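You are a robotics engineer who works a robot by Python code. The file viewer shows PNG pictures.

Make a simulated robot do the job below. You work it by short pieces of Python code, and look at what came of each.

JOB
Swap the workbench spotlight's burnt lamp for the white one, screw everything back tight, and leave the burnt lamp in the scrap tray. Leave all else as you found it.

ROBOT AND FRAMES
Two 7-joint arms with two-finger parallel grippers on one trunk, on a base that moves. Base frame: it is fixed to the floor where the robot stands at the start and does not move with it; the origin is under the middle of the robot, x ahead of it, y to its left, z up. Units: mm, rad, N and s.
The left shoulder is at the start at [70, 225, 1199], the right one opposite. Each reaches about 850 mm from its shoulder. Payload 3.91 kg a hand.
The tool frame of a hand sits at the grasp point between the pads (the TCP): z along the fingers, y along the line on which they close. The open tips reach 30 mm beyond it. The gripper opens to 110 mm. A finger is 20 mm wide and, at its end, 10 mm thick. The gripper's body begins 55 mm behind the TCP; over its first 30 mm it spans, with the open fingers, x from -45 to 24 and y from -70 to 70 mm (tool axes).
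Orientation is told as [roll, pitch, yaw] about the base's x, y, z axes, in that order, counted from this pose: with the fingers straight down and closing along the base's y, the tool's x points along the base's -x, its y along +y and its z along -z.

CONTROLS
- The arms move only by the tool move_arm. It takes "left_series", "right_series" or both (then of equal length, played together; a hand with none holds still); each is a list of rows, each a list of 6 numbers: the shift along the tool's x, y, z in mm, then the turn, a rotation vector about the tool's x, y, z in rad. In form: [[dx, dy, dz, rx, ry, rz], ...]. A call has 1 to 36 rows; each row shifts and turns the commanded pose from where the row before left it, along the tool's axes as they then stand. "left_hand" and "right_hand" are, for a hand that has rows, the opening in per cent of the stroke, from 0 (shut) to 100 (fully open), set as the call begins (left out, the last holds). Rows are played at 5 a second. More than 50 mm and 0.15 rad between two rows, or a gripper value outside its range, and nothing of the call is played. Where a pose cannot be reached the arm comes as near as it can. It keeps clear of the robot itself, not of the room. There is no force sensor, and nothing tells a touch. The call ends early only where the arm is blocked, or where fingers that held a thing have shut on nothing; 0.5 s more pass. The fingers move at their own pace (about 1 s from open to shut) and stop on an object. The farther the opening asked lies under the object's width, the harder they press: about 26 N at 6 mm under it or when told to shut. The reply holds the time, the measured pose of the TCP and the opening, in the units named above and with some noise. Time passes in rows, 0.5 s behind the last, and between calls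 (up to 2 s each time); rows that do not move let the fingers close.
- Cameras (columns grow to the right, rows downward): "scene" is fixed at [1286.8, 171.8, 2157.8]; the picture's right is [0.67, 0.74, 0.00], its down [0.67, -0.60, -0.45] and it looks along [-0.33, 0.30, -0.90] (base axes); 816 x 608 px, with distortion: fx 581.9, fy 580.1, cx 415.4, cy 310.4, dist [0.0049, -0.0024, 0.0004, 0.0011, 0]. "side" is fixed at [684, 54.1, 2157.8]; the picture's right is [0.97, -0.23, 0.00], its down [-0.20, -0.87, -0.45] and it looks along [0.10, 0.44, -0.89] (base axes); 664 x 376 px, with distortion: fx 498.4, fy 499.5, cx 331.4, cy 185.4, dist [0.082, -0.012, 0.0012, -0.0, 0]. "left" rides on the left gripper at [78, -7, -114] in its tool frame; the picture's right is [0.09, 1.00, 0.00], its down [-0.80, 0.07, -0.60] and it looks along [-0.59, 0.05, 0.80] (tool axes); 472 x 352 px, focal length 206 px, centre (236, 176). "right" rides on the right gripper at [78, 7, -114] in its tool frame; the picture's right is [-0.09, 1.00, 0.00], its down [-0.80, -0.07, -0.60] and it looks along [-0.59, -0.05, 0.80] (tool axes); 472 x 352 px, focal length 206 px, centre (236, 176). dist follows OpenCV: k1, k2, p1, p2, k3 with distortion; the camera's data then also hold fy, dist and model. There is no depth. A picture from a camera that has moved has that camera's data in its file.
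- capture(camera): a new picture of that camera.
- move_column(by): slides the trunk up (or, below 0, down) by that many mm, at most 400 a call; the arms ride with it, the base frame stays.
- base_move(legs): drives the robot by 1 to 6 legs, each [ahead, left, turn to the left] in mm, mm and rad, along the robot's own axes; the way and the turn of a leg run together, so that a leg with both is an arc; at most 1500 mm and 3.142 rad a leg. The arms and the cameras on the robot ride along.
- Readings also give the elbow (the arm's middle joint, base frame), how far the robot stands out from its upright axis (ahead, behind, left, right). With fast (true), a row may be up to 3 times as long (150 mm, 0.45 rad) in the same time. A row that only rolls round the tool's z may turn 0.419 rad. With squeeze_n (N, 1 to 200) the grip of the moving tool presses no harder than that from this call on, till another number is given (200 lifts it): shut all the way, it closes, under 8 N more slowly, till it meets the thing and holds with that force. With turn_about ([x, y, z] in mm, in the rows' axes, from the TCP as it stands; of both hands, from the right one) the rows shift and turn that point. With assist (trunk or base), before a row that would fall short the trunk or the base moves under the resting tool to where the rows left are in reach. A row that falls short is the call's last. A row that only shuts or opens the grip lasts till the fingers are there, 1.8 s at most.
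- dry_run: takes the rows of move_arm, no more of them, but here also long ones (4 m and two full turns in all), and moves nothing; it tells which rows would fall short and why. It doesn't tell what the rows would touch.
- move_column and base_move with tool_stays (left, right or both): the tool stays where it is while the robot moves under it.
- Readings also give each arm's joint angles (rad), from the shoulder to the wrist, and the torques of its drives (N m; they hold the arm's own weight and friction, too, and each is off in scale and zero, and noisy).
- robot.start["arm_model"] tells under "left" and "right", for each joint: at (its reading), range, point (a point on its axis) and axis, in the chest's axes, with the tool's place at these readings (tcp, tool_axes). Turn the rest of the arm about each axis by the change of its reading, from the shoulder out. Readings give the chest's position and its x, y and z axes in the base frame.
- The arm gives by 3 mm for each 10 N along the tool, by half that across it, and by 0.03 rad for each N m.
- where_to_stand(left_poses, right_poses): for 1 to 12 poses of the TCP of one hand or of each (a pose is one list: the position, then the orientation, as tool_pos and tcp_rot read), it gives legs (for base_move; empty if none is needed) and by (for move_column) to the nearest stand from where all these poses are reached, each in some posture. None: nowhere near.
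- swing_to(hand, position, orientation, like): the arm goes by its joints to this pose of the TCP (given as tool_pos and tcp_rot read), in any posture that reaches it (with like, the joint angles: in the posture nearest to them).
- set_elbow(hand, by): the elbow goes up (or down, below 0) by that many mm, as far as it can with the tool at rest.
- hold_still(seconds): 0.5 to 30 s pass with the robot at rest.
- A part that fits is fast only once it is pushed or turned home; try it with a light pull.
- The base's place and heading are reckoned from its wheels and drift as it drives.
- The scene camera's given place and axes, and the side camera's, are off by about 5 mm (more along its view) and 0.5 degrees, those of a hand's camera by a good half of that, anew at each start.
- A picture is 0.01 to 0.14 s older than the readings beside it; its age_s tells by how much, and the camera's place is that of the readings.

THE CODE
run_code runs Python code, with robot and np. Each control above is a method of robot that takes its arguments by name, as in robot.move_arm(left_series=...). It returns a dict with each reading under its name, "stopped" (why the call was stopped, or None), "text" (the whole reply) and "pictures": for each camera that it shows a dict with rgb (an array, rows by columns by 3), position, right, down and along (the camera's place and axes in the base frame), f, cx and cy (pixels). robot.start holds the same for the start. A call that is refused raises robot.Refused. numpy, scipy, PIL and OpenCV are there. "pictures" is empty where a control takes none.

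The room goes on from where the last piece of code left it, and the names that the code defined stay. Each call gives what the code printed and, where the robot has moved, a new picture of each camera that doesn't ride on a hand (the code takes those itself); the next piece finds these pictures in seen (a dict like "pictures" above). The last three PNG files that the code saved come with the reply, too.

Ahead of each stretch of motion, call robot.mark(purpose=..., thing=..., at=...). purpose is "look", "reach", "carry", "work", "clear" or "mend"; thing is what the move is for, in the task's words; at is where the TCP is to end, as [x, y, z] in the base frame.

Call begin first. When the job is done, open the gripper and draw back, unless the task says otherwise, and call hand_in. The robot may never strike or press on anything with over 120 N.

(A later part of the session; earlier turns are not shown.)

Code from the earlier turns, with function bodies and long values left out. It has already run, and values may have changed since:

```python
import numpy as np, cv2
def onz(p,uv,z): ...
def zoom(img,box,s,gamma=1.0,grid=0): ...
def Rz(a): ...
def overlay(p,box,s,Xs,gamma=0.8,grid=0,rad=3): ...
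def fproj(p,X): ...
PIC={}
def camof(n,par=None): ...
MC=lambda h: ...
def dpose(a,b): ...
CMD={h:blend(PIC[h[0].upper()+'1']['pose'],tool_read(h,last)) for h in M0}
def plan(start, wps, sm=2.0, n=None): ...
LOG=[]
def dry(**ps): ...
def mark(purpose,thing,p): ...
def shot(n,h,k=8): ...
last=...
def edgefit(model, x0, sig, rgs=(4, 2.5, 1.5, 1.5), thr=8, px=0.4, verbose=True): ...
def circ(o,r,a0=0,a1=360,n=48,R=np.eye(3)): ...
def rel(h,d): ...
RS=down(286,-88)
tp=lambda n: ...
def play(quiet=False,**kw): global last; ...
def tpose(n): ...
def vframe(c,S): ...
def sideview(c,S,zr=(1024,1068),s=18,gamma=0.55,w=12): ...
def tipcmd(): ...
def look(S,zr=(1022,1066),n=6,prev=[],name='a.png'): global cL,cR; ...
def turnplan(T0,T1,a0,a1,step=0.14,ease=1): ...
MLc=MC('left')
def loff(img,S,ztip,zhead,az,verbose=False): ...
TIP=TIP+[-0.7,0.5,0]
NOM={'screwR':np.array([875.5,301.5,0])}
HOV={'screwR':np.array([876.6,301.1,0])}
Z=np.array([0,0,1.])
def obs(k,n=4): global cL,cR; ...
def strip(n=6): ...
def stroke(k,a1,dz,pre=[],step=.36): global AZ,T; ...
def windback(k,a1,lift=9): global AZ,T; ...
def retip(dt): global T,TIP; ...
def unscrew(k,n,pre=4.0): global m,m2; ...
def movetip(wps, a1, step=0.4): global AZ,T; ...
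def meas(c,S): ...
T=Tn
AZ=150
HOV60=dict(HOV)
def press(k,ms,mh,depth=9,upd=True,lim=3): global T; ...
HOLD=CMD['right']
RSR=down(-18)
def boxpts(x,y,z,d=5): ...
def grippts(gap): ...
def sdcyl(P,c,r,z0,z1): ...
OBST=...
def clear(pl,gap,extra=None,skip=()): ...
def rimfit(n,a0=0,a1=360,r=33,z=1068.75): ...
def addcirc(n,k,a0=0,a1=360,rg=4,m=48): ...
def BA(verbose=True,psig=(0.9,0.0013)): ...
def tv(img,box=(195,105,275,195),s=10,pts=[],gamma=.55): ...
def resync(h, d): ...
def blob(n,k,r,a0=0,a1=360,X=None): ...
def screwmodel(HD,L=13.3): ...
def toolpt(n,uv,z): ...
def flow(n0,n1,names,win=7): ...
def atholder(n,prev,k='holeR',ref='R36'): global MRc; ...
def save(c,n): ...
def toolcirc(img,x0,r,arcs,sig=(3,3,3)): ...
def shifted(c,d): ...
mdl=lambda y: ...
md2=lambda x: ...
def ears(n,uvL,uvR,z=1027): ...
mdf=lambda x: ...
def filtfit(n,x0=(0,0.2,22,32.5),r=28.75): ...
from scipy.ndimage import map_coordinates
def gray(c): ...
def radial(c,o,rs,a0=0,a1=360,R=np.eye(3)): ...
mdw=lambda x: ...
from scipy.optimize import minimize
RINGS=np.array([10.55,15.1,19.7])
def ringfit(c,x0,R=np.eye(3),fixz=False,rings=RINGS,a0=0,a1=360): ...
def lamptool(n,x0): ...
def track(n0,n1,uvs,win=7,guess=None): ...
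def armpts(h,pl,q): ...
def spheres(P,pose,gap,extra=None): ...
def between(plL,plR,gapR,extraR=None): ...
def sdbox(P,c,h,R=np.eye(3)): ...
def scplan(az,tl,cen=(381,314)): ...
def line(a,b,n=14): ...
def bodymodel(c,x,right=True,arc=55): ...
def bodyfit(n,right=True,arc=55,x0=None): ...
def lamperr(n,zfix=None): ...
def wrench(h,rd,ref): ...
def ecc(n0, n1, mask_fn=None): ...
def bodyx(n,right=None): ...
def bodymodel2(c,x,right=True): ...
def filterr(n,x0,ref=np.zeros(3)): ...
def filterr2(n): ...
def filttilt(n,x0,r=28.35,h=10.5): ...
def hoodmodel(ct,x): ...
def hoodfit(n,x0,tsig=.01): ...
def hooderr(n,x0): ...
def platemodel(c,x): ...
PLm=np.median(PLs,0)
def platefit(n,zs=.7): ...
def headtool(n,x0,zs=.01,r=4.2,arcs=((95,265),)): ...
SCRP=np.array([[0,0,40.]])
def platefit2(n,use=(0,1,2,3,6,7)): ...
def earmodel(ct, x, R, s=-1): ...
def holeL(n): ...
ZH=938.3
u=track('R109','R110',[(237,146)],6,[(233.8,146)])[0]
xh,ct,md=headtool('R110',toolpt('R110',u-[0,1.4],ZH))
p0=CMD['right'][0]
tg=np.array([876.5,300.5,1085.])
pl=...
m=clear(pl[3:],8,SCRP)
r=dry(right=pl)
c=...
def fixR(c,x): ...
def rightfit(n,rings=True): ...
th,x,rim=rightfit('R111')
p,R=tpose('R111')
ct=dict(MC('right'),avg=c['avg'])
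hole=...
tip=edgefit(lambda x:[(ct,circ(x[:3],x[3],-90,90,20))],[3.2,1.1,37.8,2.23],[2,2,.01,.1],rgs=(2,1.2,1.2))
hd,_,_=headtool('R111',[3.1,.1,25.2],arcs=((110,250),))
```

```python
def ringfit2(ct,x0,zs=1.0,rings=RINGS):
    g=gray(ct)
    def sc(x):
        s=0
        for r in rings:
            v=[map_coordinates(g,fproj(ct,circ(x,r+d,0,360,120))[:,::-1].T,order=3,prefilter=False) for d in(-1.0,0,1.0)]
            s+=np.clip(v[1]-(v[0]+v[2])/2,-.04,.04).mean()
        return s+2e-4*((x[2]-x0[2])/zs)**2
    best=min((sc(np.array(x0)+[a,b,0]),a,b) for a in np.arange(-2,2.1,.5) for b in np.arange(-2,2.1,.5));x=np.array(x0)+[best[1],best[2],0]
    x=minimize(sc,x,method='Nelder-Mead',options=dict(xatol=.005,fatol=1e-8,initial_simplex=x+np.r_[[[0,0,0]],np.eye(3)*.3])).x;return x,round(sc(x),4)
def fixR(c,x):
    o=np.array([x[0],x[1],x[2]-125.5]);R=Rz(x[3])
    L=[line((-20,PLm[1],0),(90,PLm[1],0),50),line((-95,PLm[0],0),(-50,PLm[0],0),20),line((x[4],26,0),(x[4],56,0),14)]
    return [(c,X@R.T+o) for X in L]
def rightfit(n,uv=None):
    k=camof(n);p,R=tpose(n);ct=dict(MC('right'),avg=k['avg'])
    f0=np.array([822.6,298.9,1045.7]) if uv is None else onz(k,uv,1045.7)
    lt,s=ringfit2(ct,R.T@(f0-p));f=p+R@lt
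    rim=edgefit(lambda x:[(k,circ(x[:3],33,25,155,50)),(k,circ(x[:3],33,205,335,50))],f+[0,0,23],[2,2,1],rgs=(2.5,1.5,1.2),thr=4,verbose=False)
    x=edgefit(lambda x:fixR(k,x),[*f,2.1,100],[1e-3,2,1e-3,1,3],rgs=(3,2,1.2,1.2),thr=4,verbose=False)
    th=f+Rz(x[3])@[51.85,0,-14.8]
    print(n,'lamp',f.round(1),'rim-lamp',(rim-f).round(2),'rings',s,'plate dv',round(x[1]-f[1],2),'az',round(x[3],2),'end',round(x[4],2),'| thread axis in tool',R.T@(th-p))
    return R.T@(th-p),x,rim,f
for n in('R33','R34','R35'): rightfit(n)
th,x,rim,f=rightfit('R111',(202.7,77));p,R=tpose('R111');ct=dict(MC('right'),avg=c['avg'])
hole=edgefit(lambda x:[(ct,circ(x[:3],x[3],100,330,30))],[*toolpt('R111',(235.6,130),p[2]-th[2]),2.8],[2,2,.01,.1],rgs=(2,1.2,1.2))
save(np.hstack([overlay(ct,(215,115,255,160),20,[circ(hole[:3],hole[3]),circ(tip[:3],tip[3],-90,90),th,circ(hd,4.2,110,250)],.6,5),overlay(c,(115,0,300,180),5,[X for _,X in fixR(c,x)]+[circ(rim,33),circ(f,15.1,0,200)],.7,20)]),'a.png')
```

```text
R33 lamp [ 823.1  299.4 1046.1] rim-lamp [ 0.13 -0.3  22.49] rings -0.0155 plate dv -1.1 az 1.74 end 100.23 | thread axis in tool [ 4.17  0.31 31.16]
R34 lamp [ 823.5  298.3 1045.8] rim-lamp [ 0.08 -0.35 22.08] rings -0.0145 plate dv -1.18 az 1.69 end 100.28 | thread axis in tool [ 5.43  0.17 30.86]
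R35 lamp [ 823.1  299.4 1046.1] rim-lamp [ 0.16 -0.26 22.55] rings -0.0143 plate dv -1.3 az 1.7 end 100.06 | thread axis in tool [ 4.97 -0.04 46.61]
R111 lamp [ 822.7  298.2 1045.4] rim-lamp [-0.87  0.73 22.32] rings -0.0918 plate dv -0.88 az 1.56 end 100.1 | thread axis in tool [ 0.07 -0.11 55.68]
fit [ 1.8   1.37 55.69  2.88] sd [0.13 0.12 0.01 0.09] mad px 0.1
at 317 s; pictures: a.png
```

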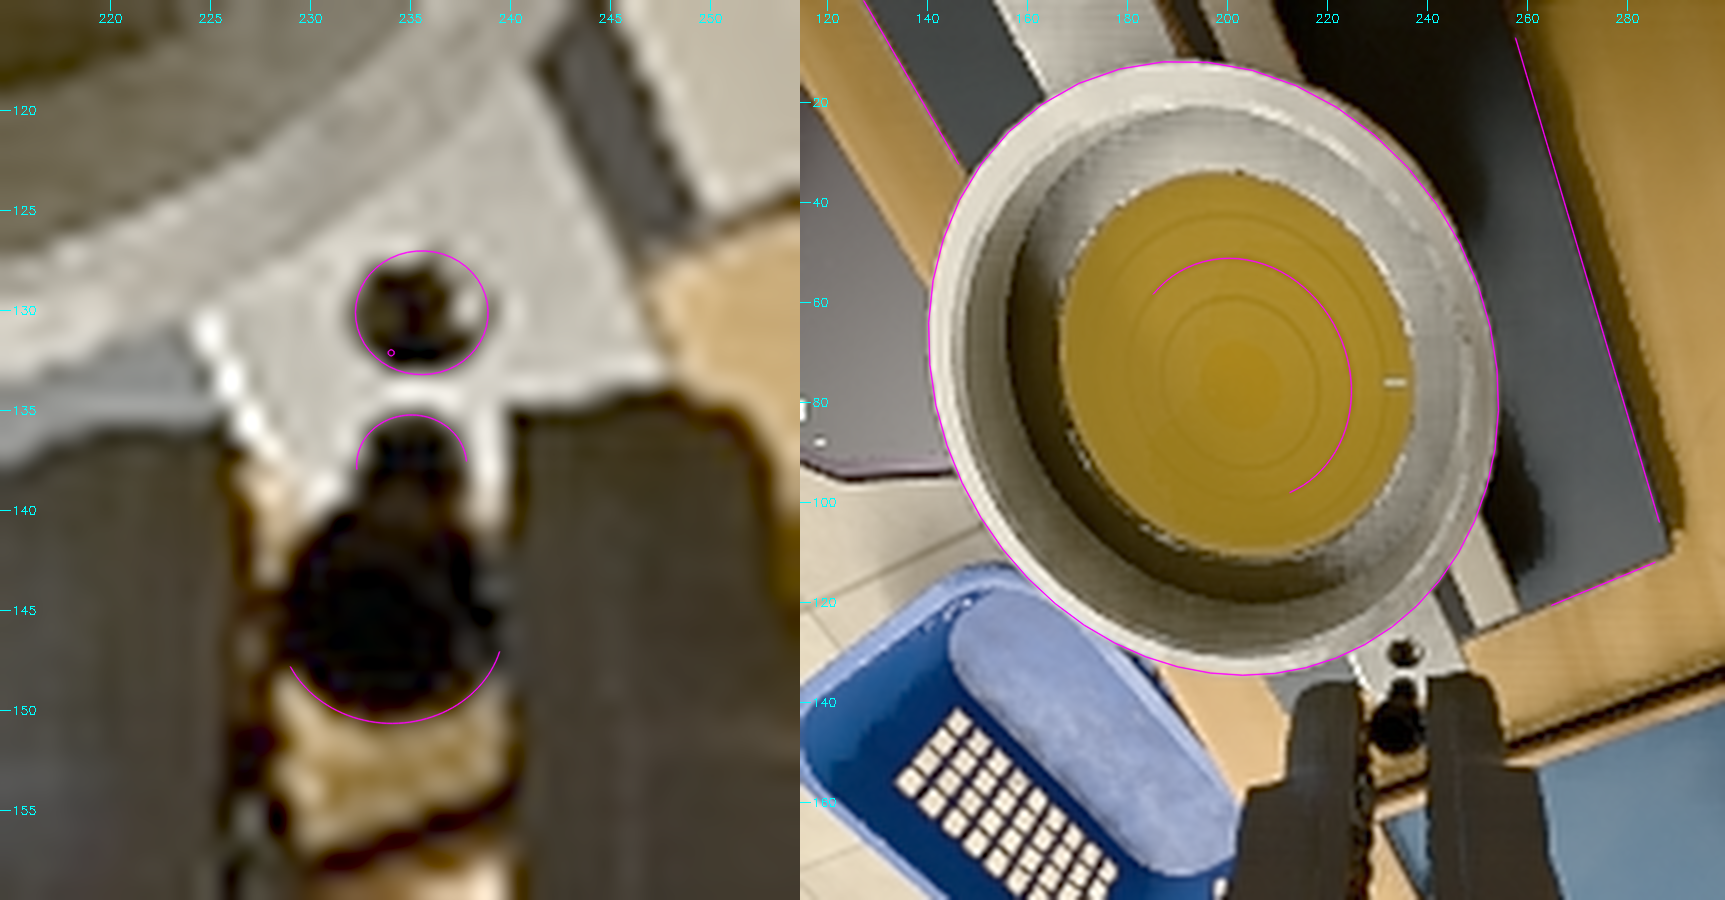

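```python
HOFF=hole[:3]-th;TIPR=tip[:3].copy();REF=last
tg=rel('right',[-1.2,.1,14.8])
play(right=plan(CMD['right'],[(tg[0],RSR,5)],1.5))
def rshow(n):
    global th,x,rim,f
    c=shot(n,'right');th,x,rim,f=rightfit(n);ct=dict(MC('right'),avg=c['avg']);print('   thread - tip',(th+[.3,0,0]-TIPR).round(2),'force',wrench('right',last,REF)[:3]);headtool(n,hd,arcs=((130,230),))
    return overlay(ct,(215,115,255,160),16,[circ(th+HOFF,2.9,-100,100),th+[.3,0,0]],.55,5)
im=rshow('R112');print('hood hole - tip',th+HOFF-TIPR);save(im,'a.png')
```

```text
right cmd [ 877.67  300.22 1070.2 ] read-cmd [ 0.74 -0.46  1.9   2.86 -0.92  4.18] gap 8.5 
   q [ 2.11  0.46 -2.09  1.91 -1.16  0.36 -1.76] tau [11.65  1.57  4.53 -4.18 -0.18 -0.19 -0.11] elbow [1068.   93. 1432.] chest z 1298.0
   [' [4.712, -1.396]']
R112 cam-cmd [ 0.61 -0.19  0.76  3.    2.04  2.42] read-cmd [ 0.74 -0.46  1.9   2.86 -0.92  4.18]
R112 lamp [ 823.4  299.1 1046. ] rim-lamp [-0.91  0.64 22.16] rings -0.093 plate dv -1.0 az 1.72 end 99.99 | thread axis in tool [ 3.11 -0.32 40.31]
   thread - tip [-0.03 -1.41  2.51] force [ 0.32  0.88 -1.98]
R112 fit [ 3.11  0.28 25.2 ] sd [0.07 0.13 0.01] mad px 0.01
hood hole - tip [1.4  0.07 2.51]
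at 319 s; pictures: scene, side, a.png
```

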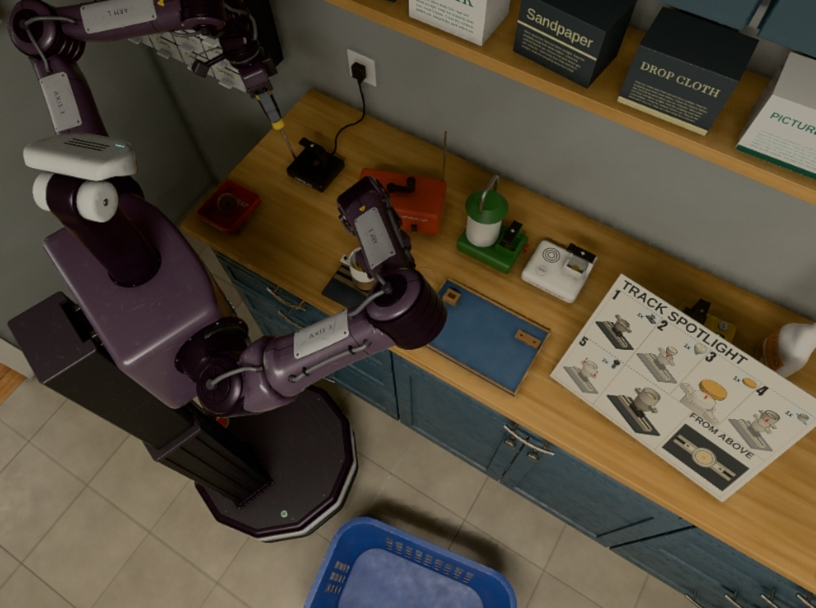

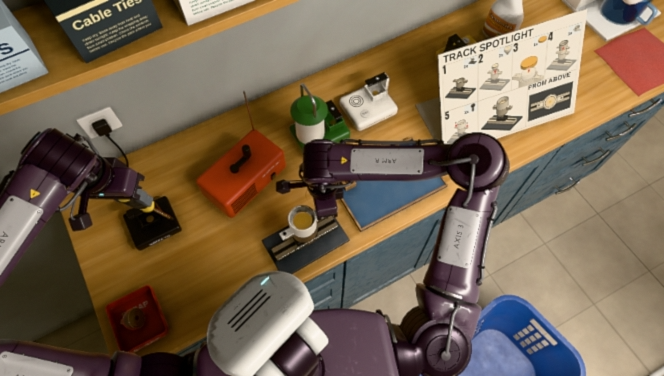

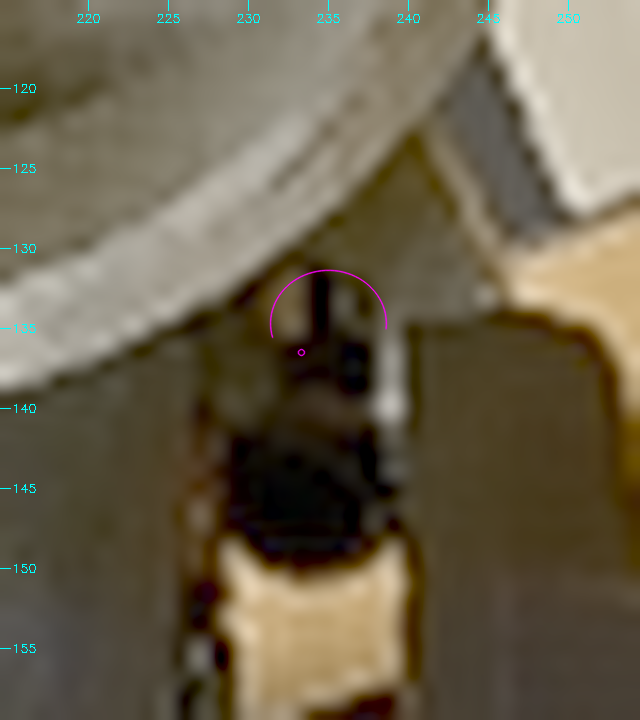

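```python
tg=rel('right',[.5,-.05,1.3])
play(right=[(tg[0],RSR)])
im=rshow('R113');print('hood hole - tip',th+HOFF-TIPR);ims=[im]
e=th+HOFF-TIPR
if np.hypot(*e[:2])<.75:
    tg=rel('right',[0,0,e[2]+2.6]);play(right=plan(CMD['right'],[(tg[0],RSR,1.5)],1))
    ims.append(rshow('R114'));print('hood hole - tip',th+HOFF-TIPR)
save(np.hstack(ims),'a.png')
```

```text
right cmd [ 877.18  300.33 1068.9 ] read-cmd [ 1.   -0.29  0.1   2.86 -0.92  4.18] gap 8.5 
   q [ 2.1   0.46 -2.09  1.91 -1.16  0.36 -1.76] tau [11.7   1.08  4.52 -4.3  -0.11 -0.23 -0.15] elbow [1065.   96. 1433.] chest z 1298.0
   [' [4.712, -1.396]']
R113 cam-cmd [0.92 0.28 0.45 1.46 0.11 2.62] read-cmd [ 1.   -0.29  0.1   2.86 -0.92  4.18]
R113 lamp [ 823.7  299.4 1044.3] rim-lamp [-0.8   0.42 21.48] rings -0.092 plate dv -1.35 az 1.59 end 99.94 | thread axis in tool [ 2.6  -0.37 39.72]
   thread - tip [-0.54 -1.46  1.92] force [ 0.75  0.16 -1.59]
R113 fit [ 3.12  0.29 25.2 ] sd [0.07 0.13 0.01] mad px 0.1
hood hole - tip [0.89 0.02 1.93]
at 320 s; pictures: scene, side, a.png
```

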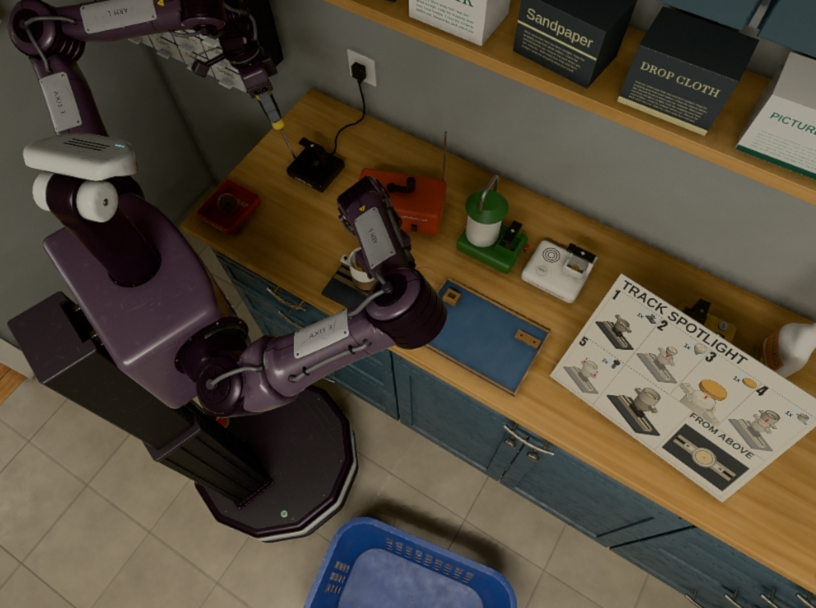

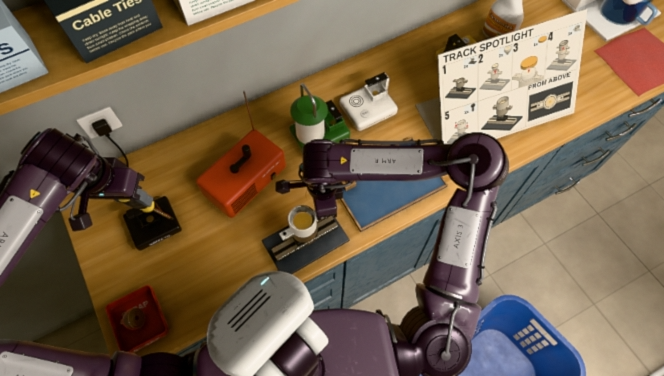

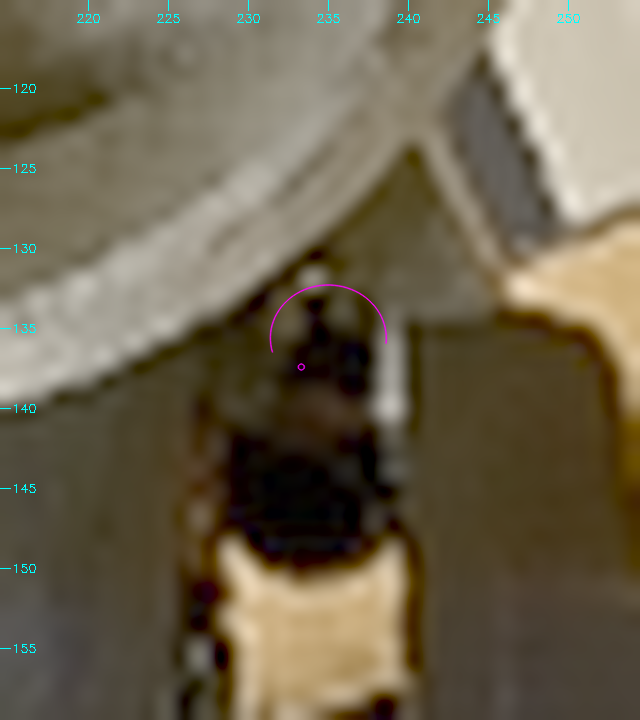

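```python
play(right=[(rel('right',[.5,-.05,z])[0],RSR) for z in(.2,.8,2,3.2,4.1)])
im=rshow('R114');print('hood hole - tip',th+HOFF-TIPR);save(im,'a.png')
```

```text
right cmd [ 876.69  300.44 1064.8 ] read-cmd [-0.17 -1.06  2.4   2.85 -0.92  2.18] gap 8.5 
   q [ 2.1   0.46 -2.09  1.91 -1.16  0.35 -1.76] tau [11.32  1.48  4.46 -3.86 -0.01 -0.31 -0.04] elbow [1067.   93. 1430.] chest z 1298.0
   [' [4.712, -1.396]']
R114 cam-cmd [-0.34  0.33  2.09  2.78  1.74  2.1 ] read-cmd [-0.17 -1.06  2.4   2.85 -0.92  2.18]
R114 lamp [ 822.5  299.2 1045.3] rim-lamp [-1.01  0.57 21.91] rings -0.0944 plate dv -1.1 az 1.58 end 99.98 | thread axis in tool [ 2.1  -0.18 36.53]
   thread - tip [-1.04 -1.27 -1.27] force [ 1.06  0.98 -0.62]
R114 fit [ 3.15  0.32 25.2 ] sd [0.07 0.13 0.01] mad px 0.09
hood hole - tip [ 0.39  0.21 -1.27]
at 321 s; pictures: scene, side, a.png
```

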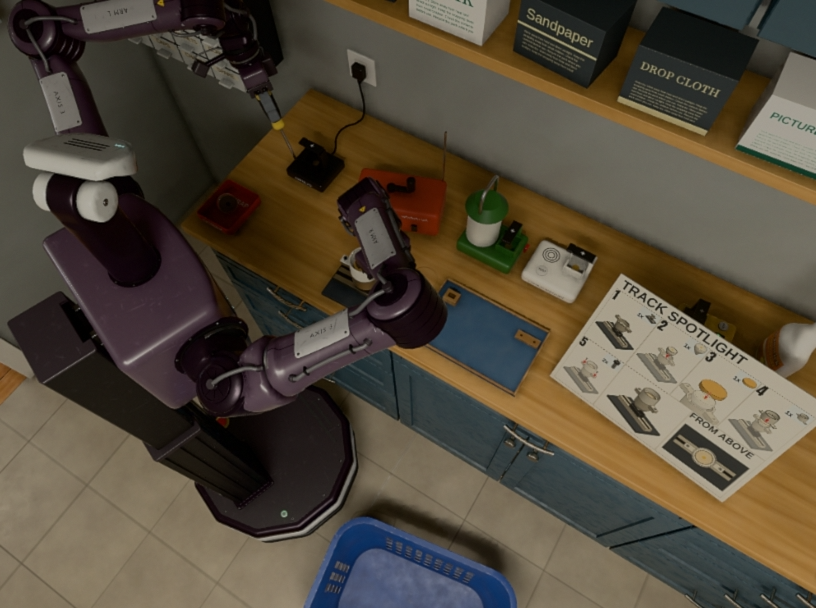

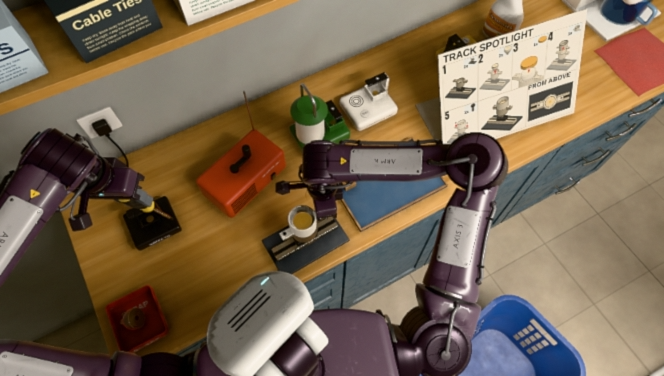

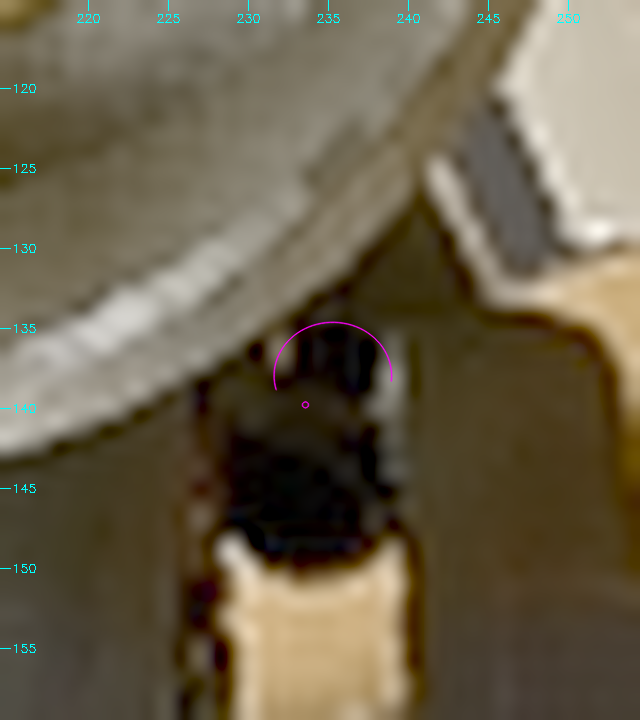

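```python
mark('work','second screw: line the hood up and start it in the thread',CMD['right'][0]-[0,0,5])
play(right=[(rel('right',d)[0],RSR) for d in([0,0,1.1],[-.3,-.45,1.2],[-.6,-.9,1.2],[-.9,-1.35,1.2])])
im=rshow('R115');save(im,'a.png')
```

```text
right cmd [ 877.13  298.88 1063.6 ] read-cmd [ 1.26 -2.34  2.8   2.85 -0.92  2.18] gap 8.5 
   q [ 2.1   0.46 -2.09  1.92 -1.16  0.34 -1.76] tau [11.73  1.63  4.41 -3.85 -0.12 -0.31 -0.15] elbow [1067.   93. 1429.] chest z 1298.0
   [' [4.712, -1.396]']
R115 cam-cmd [ 1.01 -1.27  2.25  1.8  -0.04  1.13] read-cmd [ 1.26 -2.34  2.8   2.85 -0.92  2.18]
R115 lamp [ 824.2  297.6 1045.8] rim-lamp [-0.91  0.41 22.25] rings -0.0939 plate dv -1.1 az 1.63 end 100.24 | thread axis in tool [ 2.7   1.1  35.13]
   thread - tip [-0.44  0.01 -2.67] force [ 0.31  1.24 -1.36]
R115 fit [ 3.11  0.26 25.2 ] sd [0.07 0.13 0.01] mad px 0.01
at 322 s; pictures: scene, side, a.png
```

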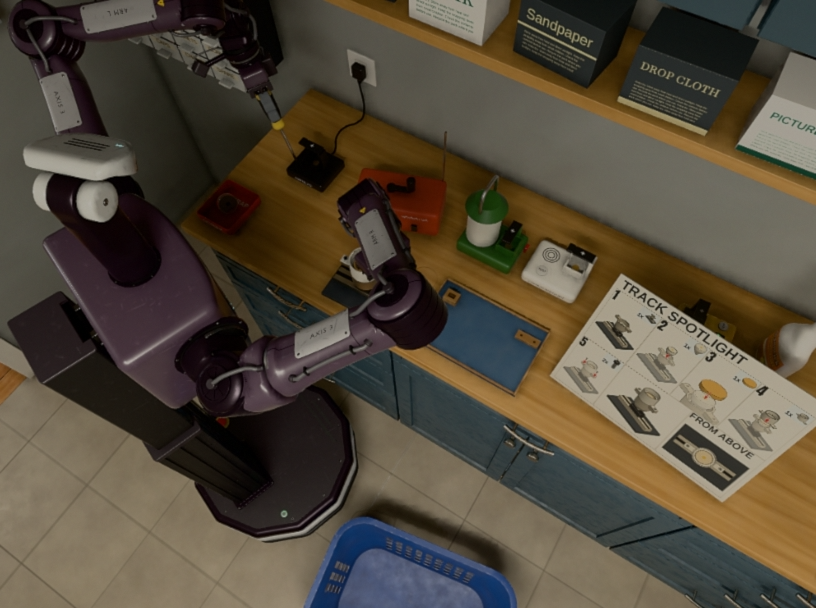

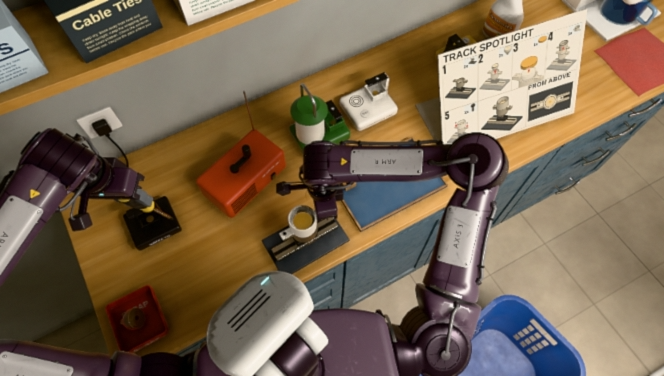

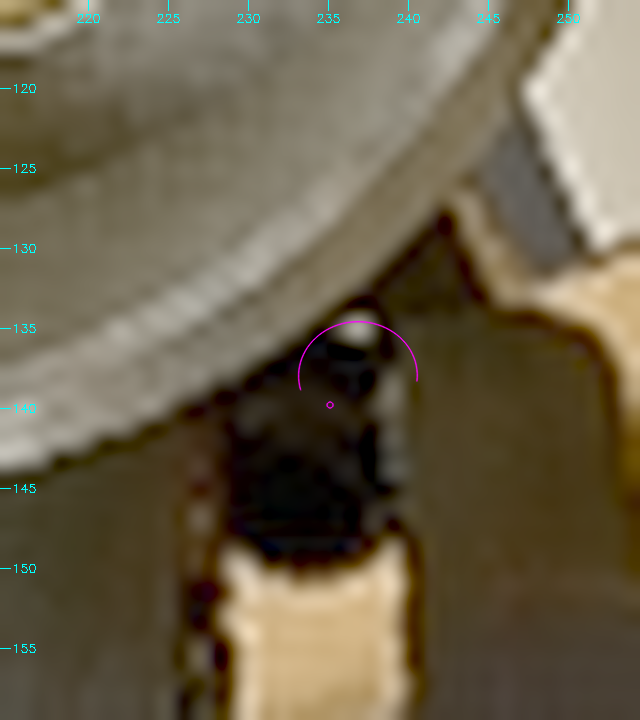

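```python
play(right=[(rel('right',d)[0],RSR) for d in([-.45,-.1,0],[-.9,-.2,0],[-1.35,-.3,0])])
im=rshow('R116');save(im,'a.png')
```

```text
right cmd [ 878.32  298.17 1063.6 ] read-cmd [ 0.17 -1.67  2.7   2.85 -0.92  2.18] gap 8.5 
   q [ 2.1   0.46 -2.09  1.92 -1.16  0.34 -1.76] tau [11.56  0.77  4.55 -4.17 -0.07 -0.26 -0.1 ] elbow [1067.   93. 1429.] chest z 1298.0
   [' [4.712, -1.396]']
R116 cam-cmd [-0.05 -0.62  2.17  1.43 -0.25  1.37] read-cmd [ 0.17 -1.67  2.7   2.85 -0.92  2.18]
R116 lamp [ 823.5  298.1 1045.6] rim-lamp [-0.33  0.08 22.08] rings -0.0938 plate dv -1.16 az 1.67 end 100.32 | thread axis in tool [ 3.75  1.47 35.21]
   thread - tip [ 0.61  0.37 -2.59] force [ 1.42  0.2  -1.16]
R116 fit [ 3.1  0.2 25.2] sd [0.07 0.13 0.01] mad px 0.1
at 323 s; pictures: scene, side, a.png
```

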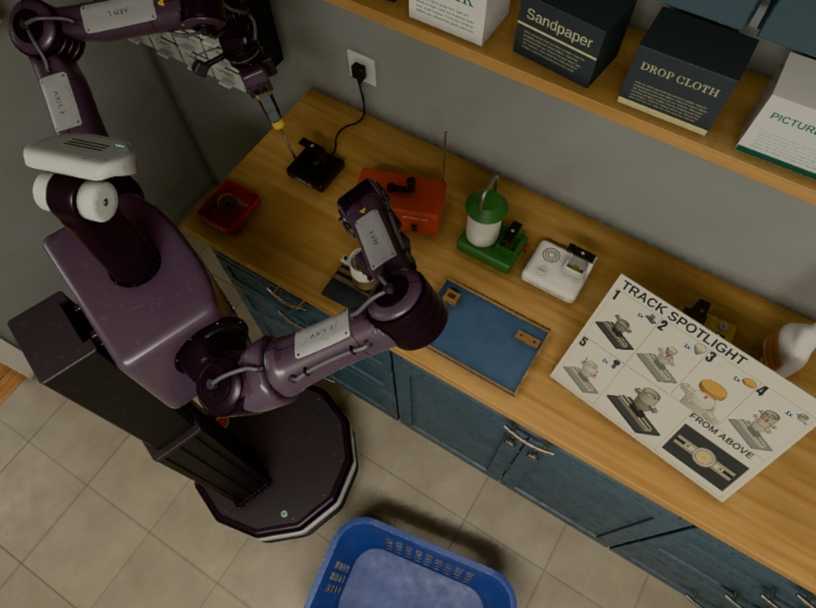

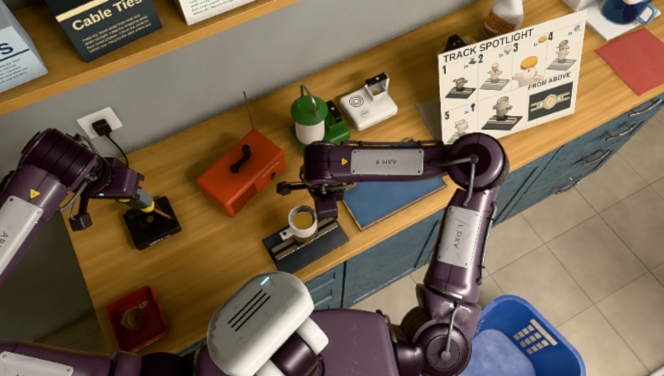

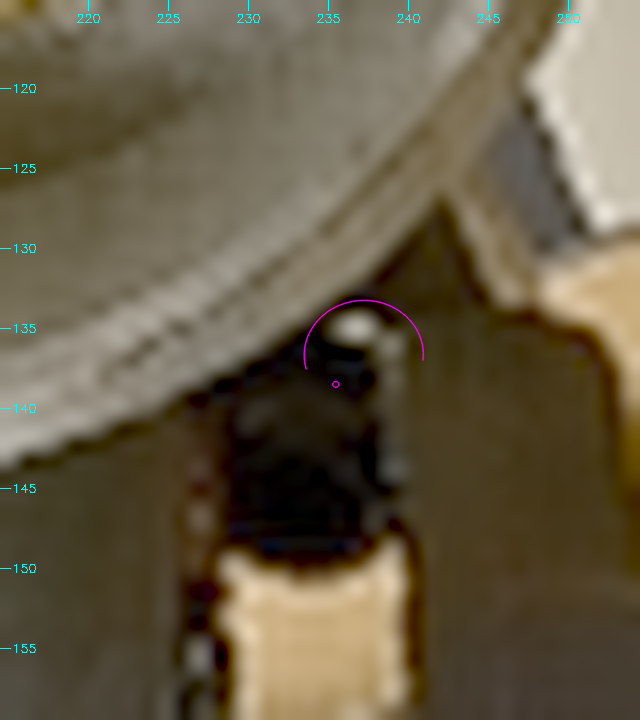

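```python
REF=last
play(right=[(rel('right',[.5,.35,z])[0],RSR) for z in(0,.5,1.3,2.2,3.1,3.9)])
im=rshow('R117');save(im,'a.png')
```

```text
right cmd [ 877.95  298.66 1059.7 ] read-cmd [-0.23  0.89  3.6   5.37  0.37  4.17] gap 8.5 
   q [ 2.09  0.46 -2.1   1.92 -1.15  0.34 -1.76] tau [ 9.78  1.47  3.2  -2.72 -0.79 -0.16 -0.11] elbow [1068.   95. 1427.] chest z 1298.1
   [' [4.712, -1.396]']
R117 cam-cmd [-0.19  0.52  2.3   6.12  1.66  3.56] read-cmd [-0.23  0.89  3.6   5.37  0.37  4.17]
R117 lamp [ 823.1  298.8 1045.7] rim-lamp [-0.42 -0.38 22.28] rings -0.0949 plate dv -0.82 az 1.58 end 100.21 | thread axis in tool [ 2.89 -0.18 31.77]
   thread - tip [-0.25 -1.27 -6.03] force [-1.64  3.82  2.5 ]
R117 fit [ 2.95 -0.19 25.2 ] sd [0.16 0.26 0.01] mad px 0.18
at 324 s; pictures: scene, side, a.png
```

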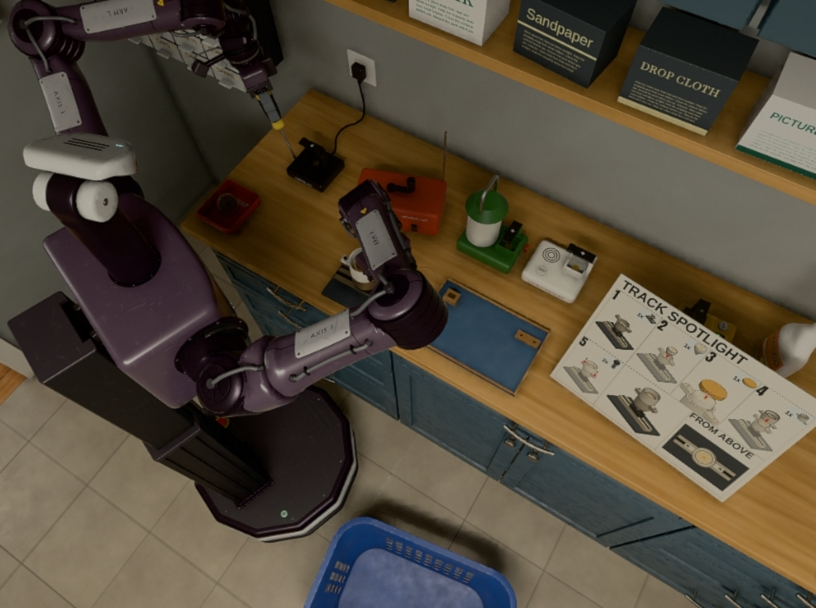

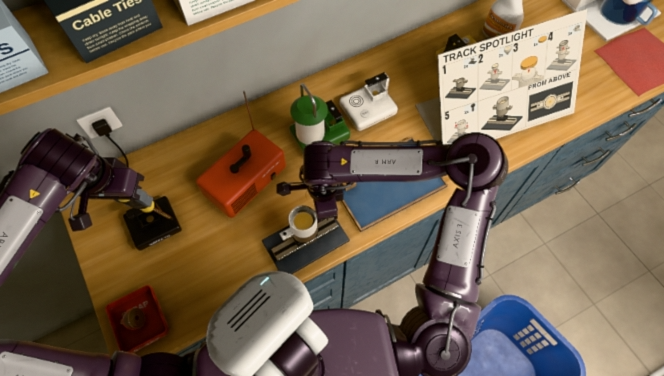

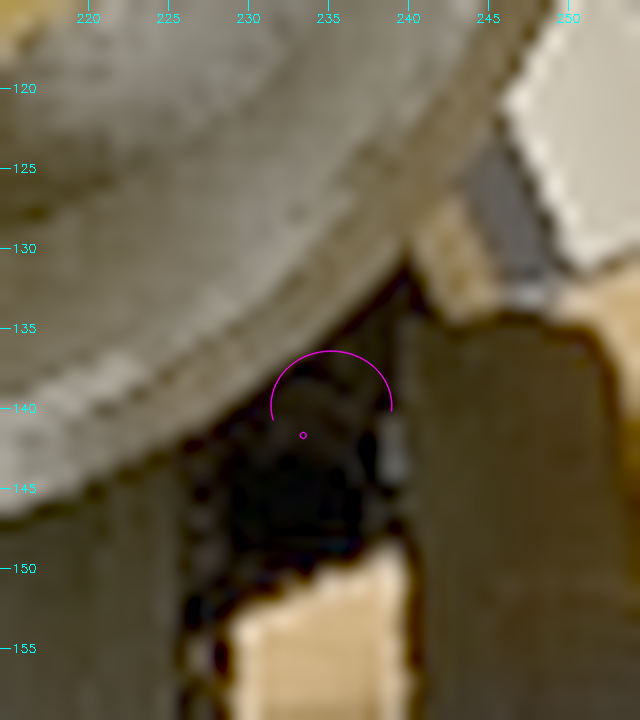

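```python
OBST['hood']=lambda P:sdcyl(P,rim,33,1027,1069)
clear([tpose('R117')],14);clear([tpose('R33')],15)
mark('clear','second screw',(880,299,1105))
play(right=[CMD['right']],right_gap=14)
c=shot('R118','right');th,x,rim,f=rightfit('R118');headtool('R118',[3,.3,25],arcs=((110,250),))
save(np.hstack([zoom(PIC[n]['p']['avg'],(210,115,260,165),14,0.5,5) for n in('R33','R118')]),'a.png')
print(HOLD,RS,NOM,HOV,HOV60,TIP,T,AZ)
print(MLc['position'],MC('left')['position'])
for n in('R13','R14','R15','R17','R22'): print(n,PIC[n].get('cmd',[None])[0],tpose(n)[0],dpose((tpose(n)[0],RS),tpose(n))[3:])
for i,(cm,rd) in enumerate(LOG[:46]): print(i,cm['left'][0].round(1),(cm['left'][0]+cm['left'][1]@TIP).round(1),np.round(rd['left_joint angles'],2),np.round(rd['left_joint torques'],2),cm['right'][0].round(1))
```

```text
clear {'body': (10.4, 0), 'hood': (8.2, 0), 'ears': (1.6, 0)}
clear {'body': (11.1, 0), 'hood': (9.1, 0), 'ears': (1.4, 0)}
right cmd [ 877.95  298.66 1059.7 ] read-cmd [ 0.94 -1.13  2.1   4.73  1.63  4.17] gap 14.2 
   q [ 2.09  0.46 -2.1   1.92 -1.15  0.33 -1.76] tau [10.57  0.65  3.97 -3.99 -0.33 -0.2  -0.1 ] elbow [1070.   93. 1427.] chest z 1298.0
   [' [4.712, -1.396]']
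R118 cam-cmd [ 0.94 -1.4   1.67  4.69  2.62  1.79] read-cmd [ 0.94 -1.13  2.1   4.73  1.63  4.17]
R118 lamp [ 823.2  297.9 1045.5] rim-lamp [-0.24 -0.44 22.16] rings -0.0949 plate dv -1.32 az 1.79 end 100.41 | thread axis in tool [ 4.26  0.75 30.94]
R118 fit [ 4.05  0.87 25.  ] sd [0.08 0.1  0.01] mad px 0.1
(array([827.02, 285.17, 998.52]), array([[-0.01,  0.96, -0.28],
       [ 0.03,  0.28,  0.96],
       [ 1.  ,  0.  , -0.03]])) [[-0.01  0.96 -0.28]
 [ 0.03  0.28  0.96]
 [ 1.    0.   -0.03]] {'screwR': array([875.5, 301.5,   0. ]), 'screwL': array([769.59, 298.78,   0.  ])} {'screwR': array([877.05, 301.3 ,   0.  ]), 'screwL': array([770.49, 299.79,   0.  ])} {'screwR': array([877.05, 301.3 ,   0.  ]), 'screwL': array([770.99, 299.22,   0.  ])} [ -1.38  -0.69 157.5 ] [ 769.59  298.78 1030.2 ] 425
[  80.39   -5.71 -113.33] [  79.78   -5.91 -113.56]
R13 [ 846.  220. 1040.] [ 844.64  217.15 1039.88] [100.51  32.62  71.45]
R14 [827.02 285.17 998.52] [824.7  284.67 998.38] [1.54 6.29 0.27]
R15 [827.02 285.17 998.52] [827.4  284.07 997.14] [ 4.62  2.17 -5.76]
Traceback (most recent call last):
  File "code162", line 10, in <module>
    for n in('R13','R14','R15','R17','R22'): print(n,PIC[n].get('cmd',[None])[0],tpose(n)[0],dpose((tpose(n)[0],RS),tpose(n))[3:])
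                                                                                 ~~~~~^^^
  File "code37", line 15, in tpose
    t,R=PIC[n]['pose'];d=PAR.get('pose'+n,np.zeros(6));return t+d[:3],Rot.from_rotvec(d[3:]).as_matrix()@R
        ~~~~~~^^^^^^^^
KeyError: 'pose'
at 325 s; pictures: scene, side, a.png
```

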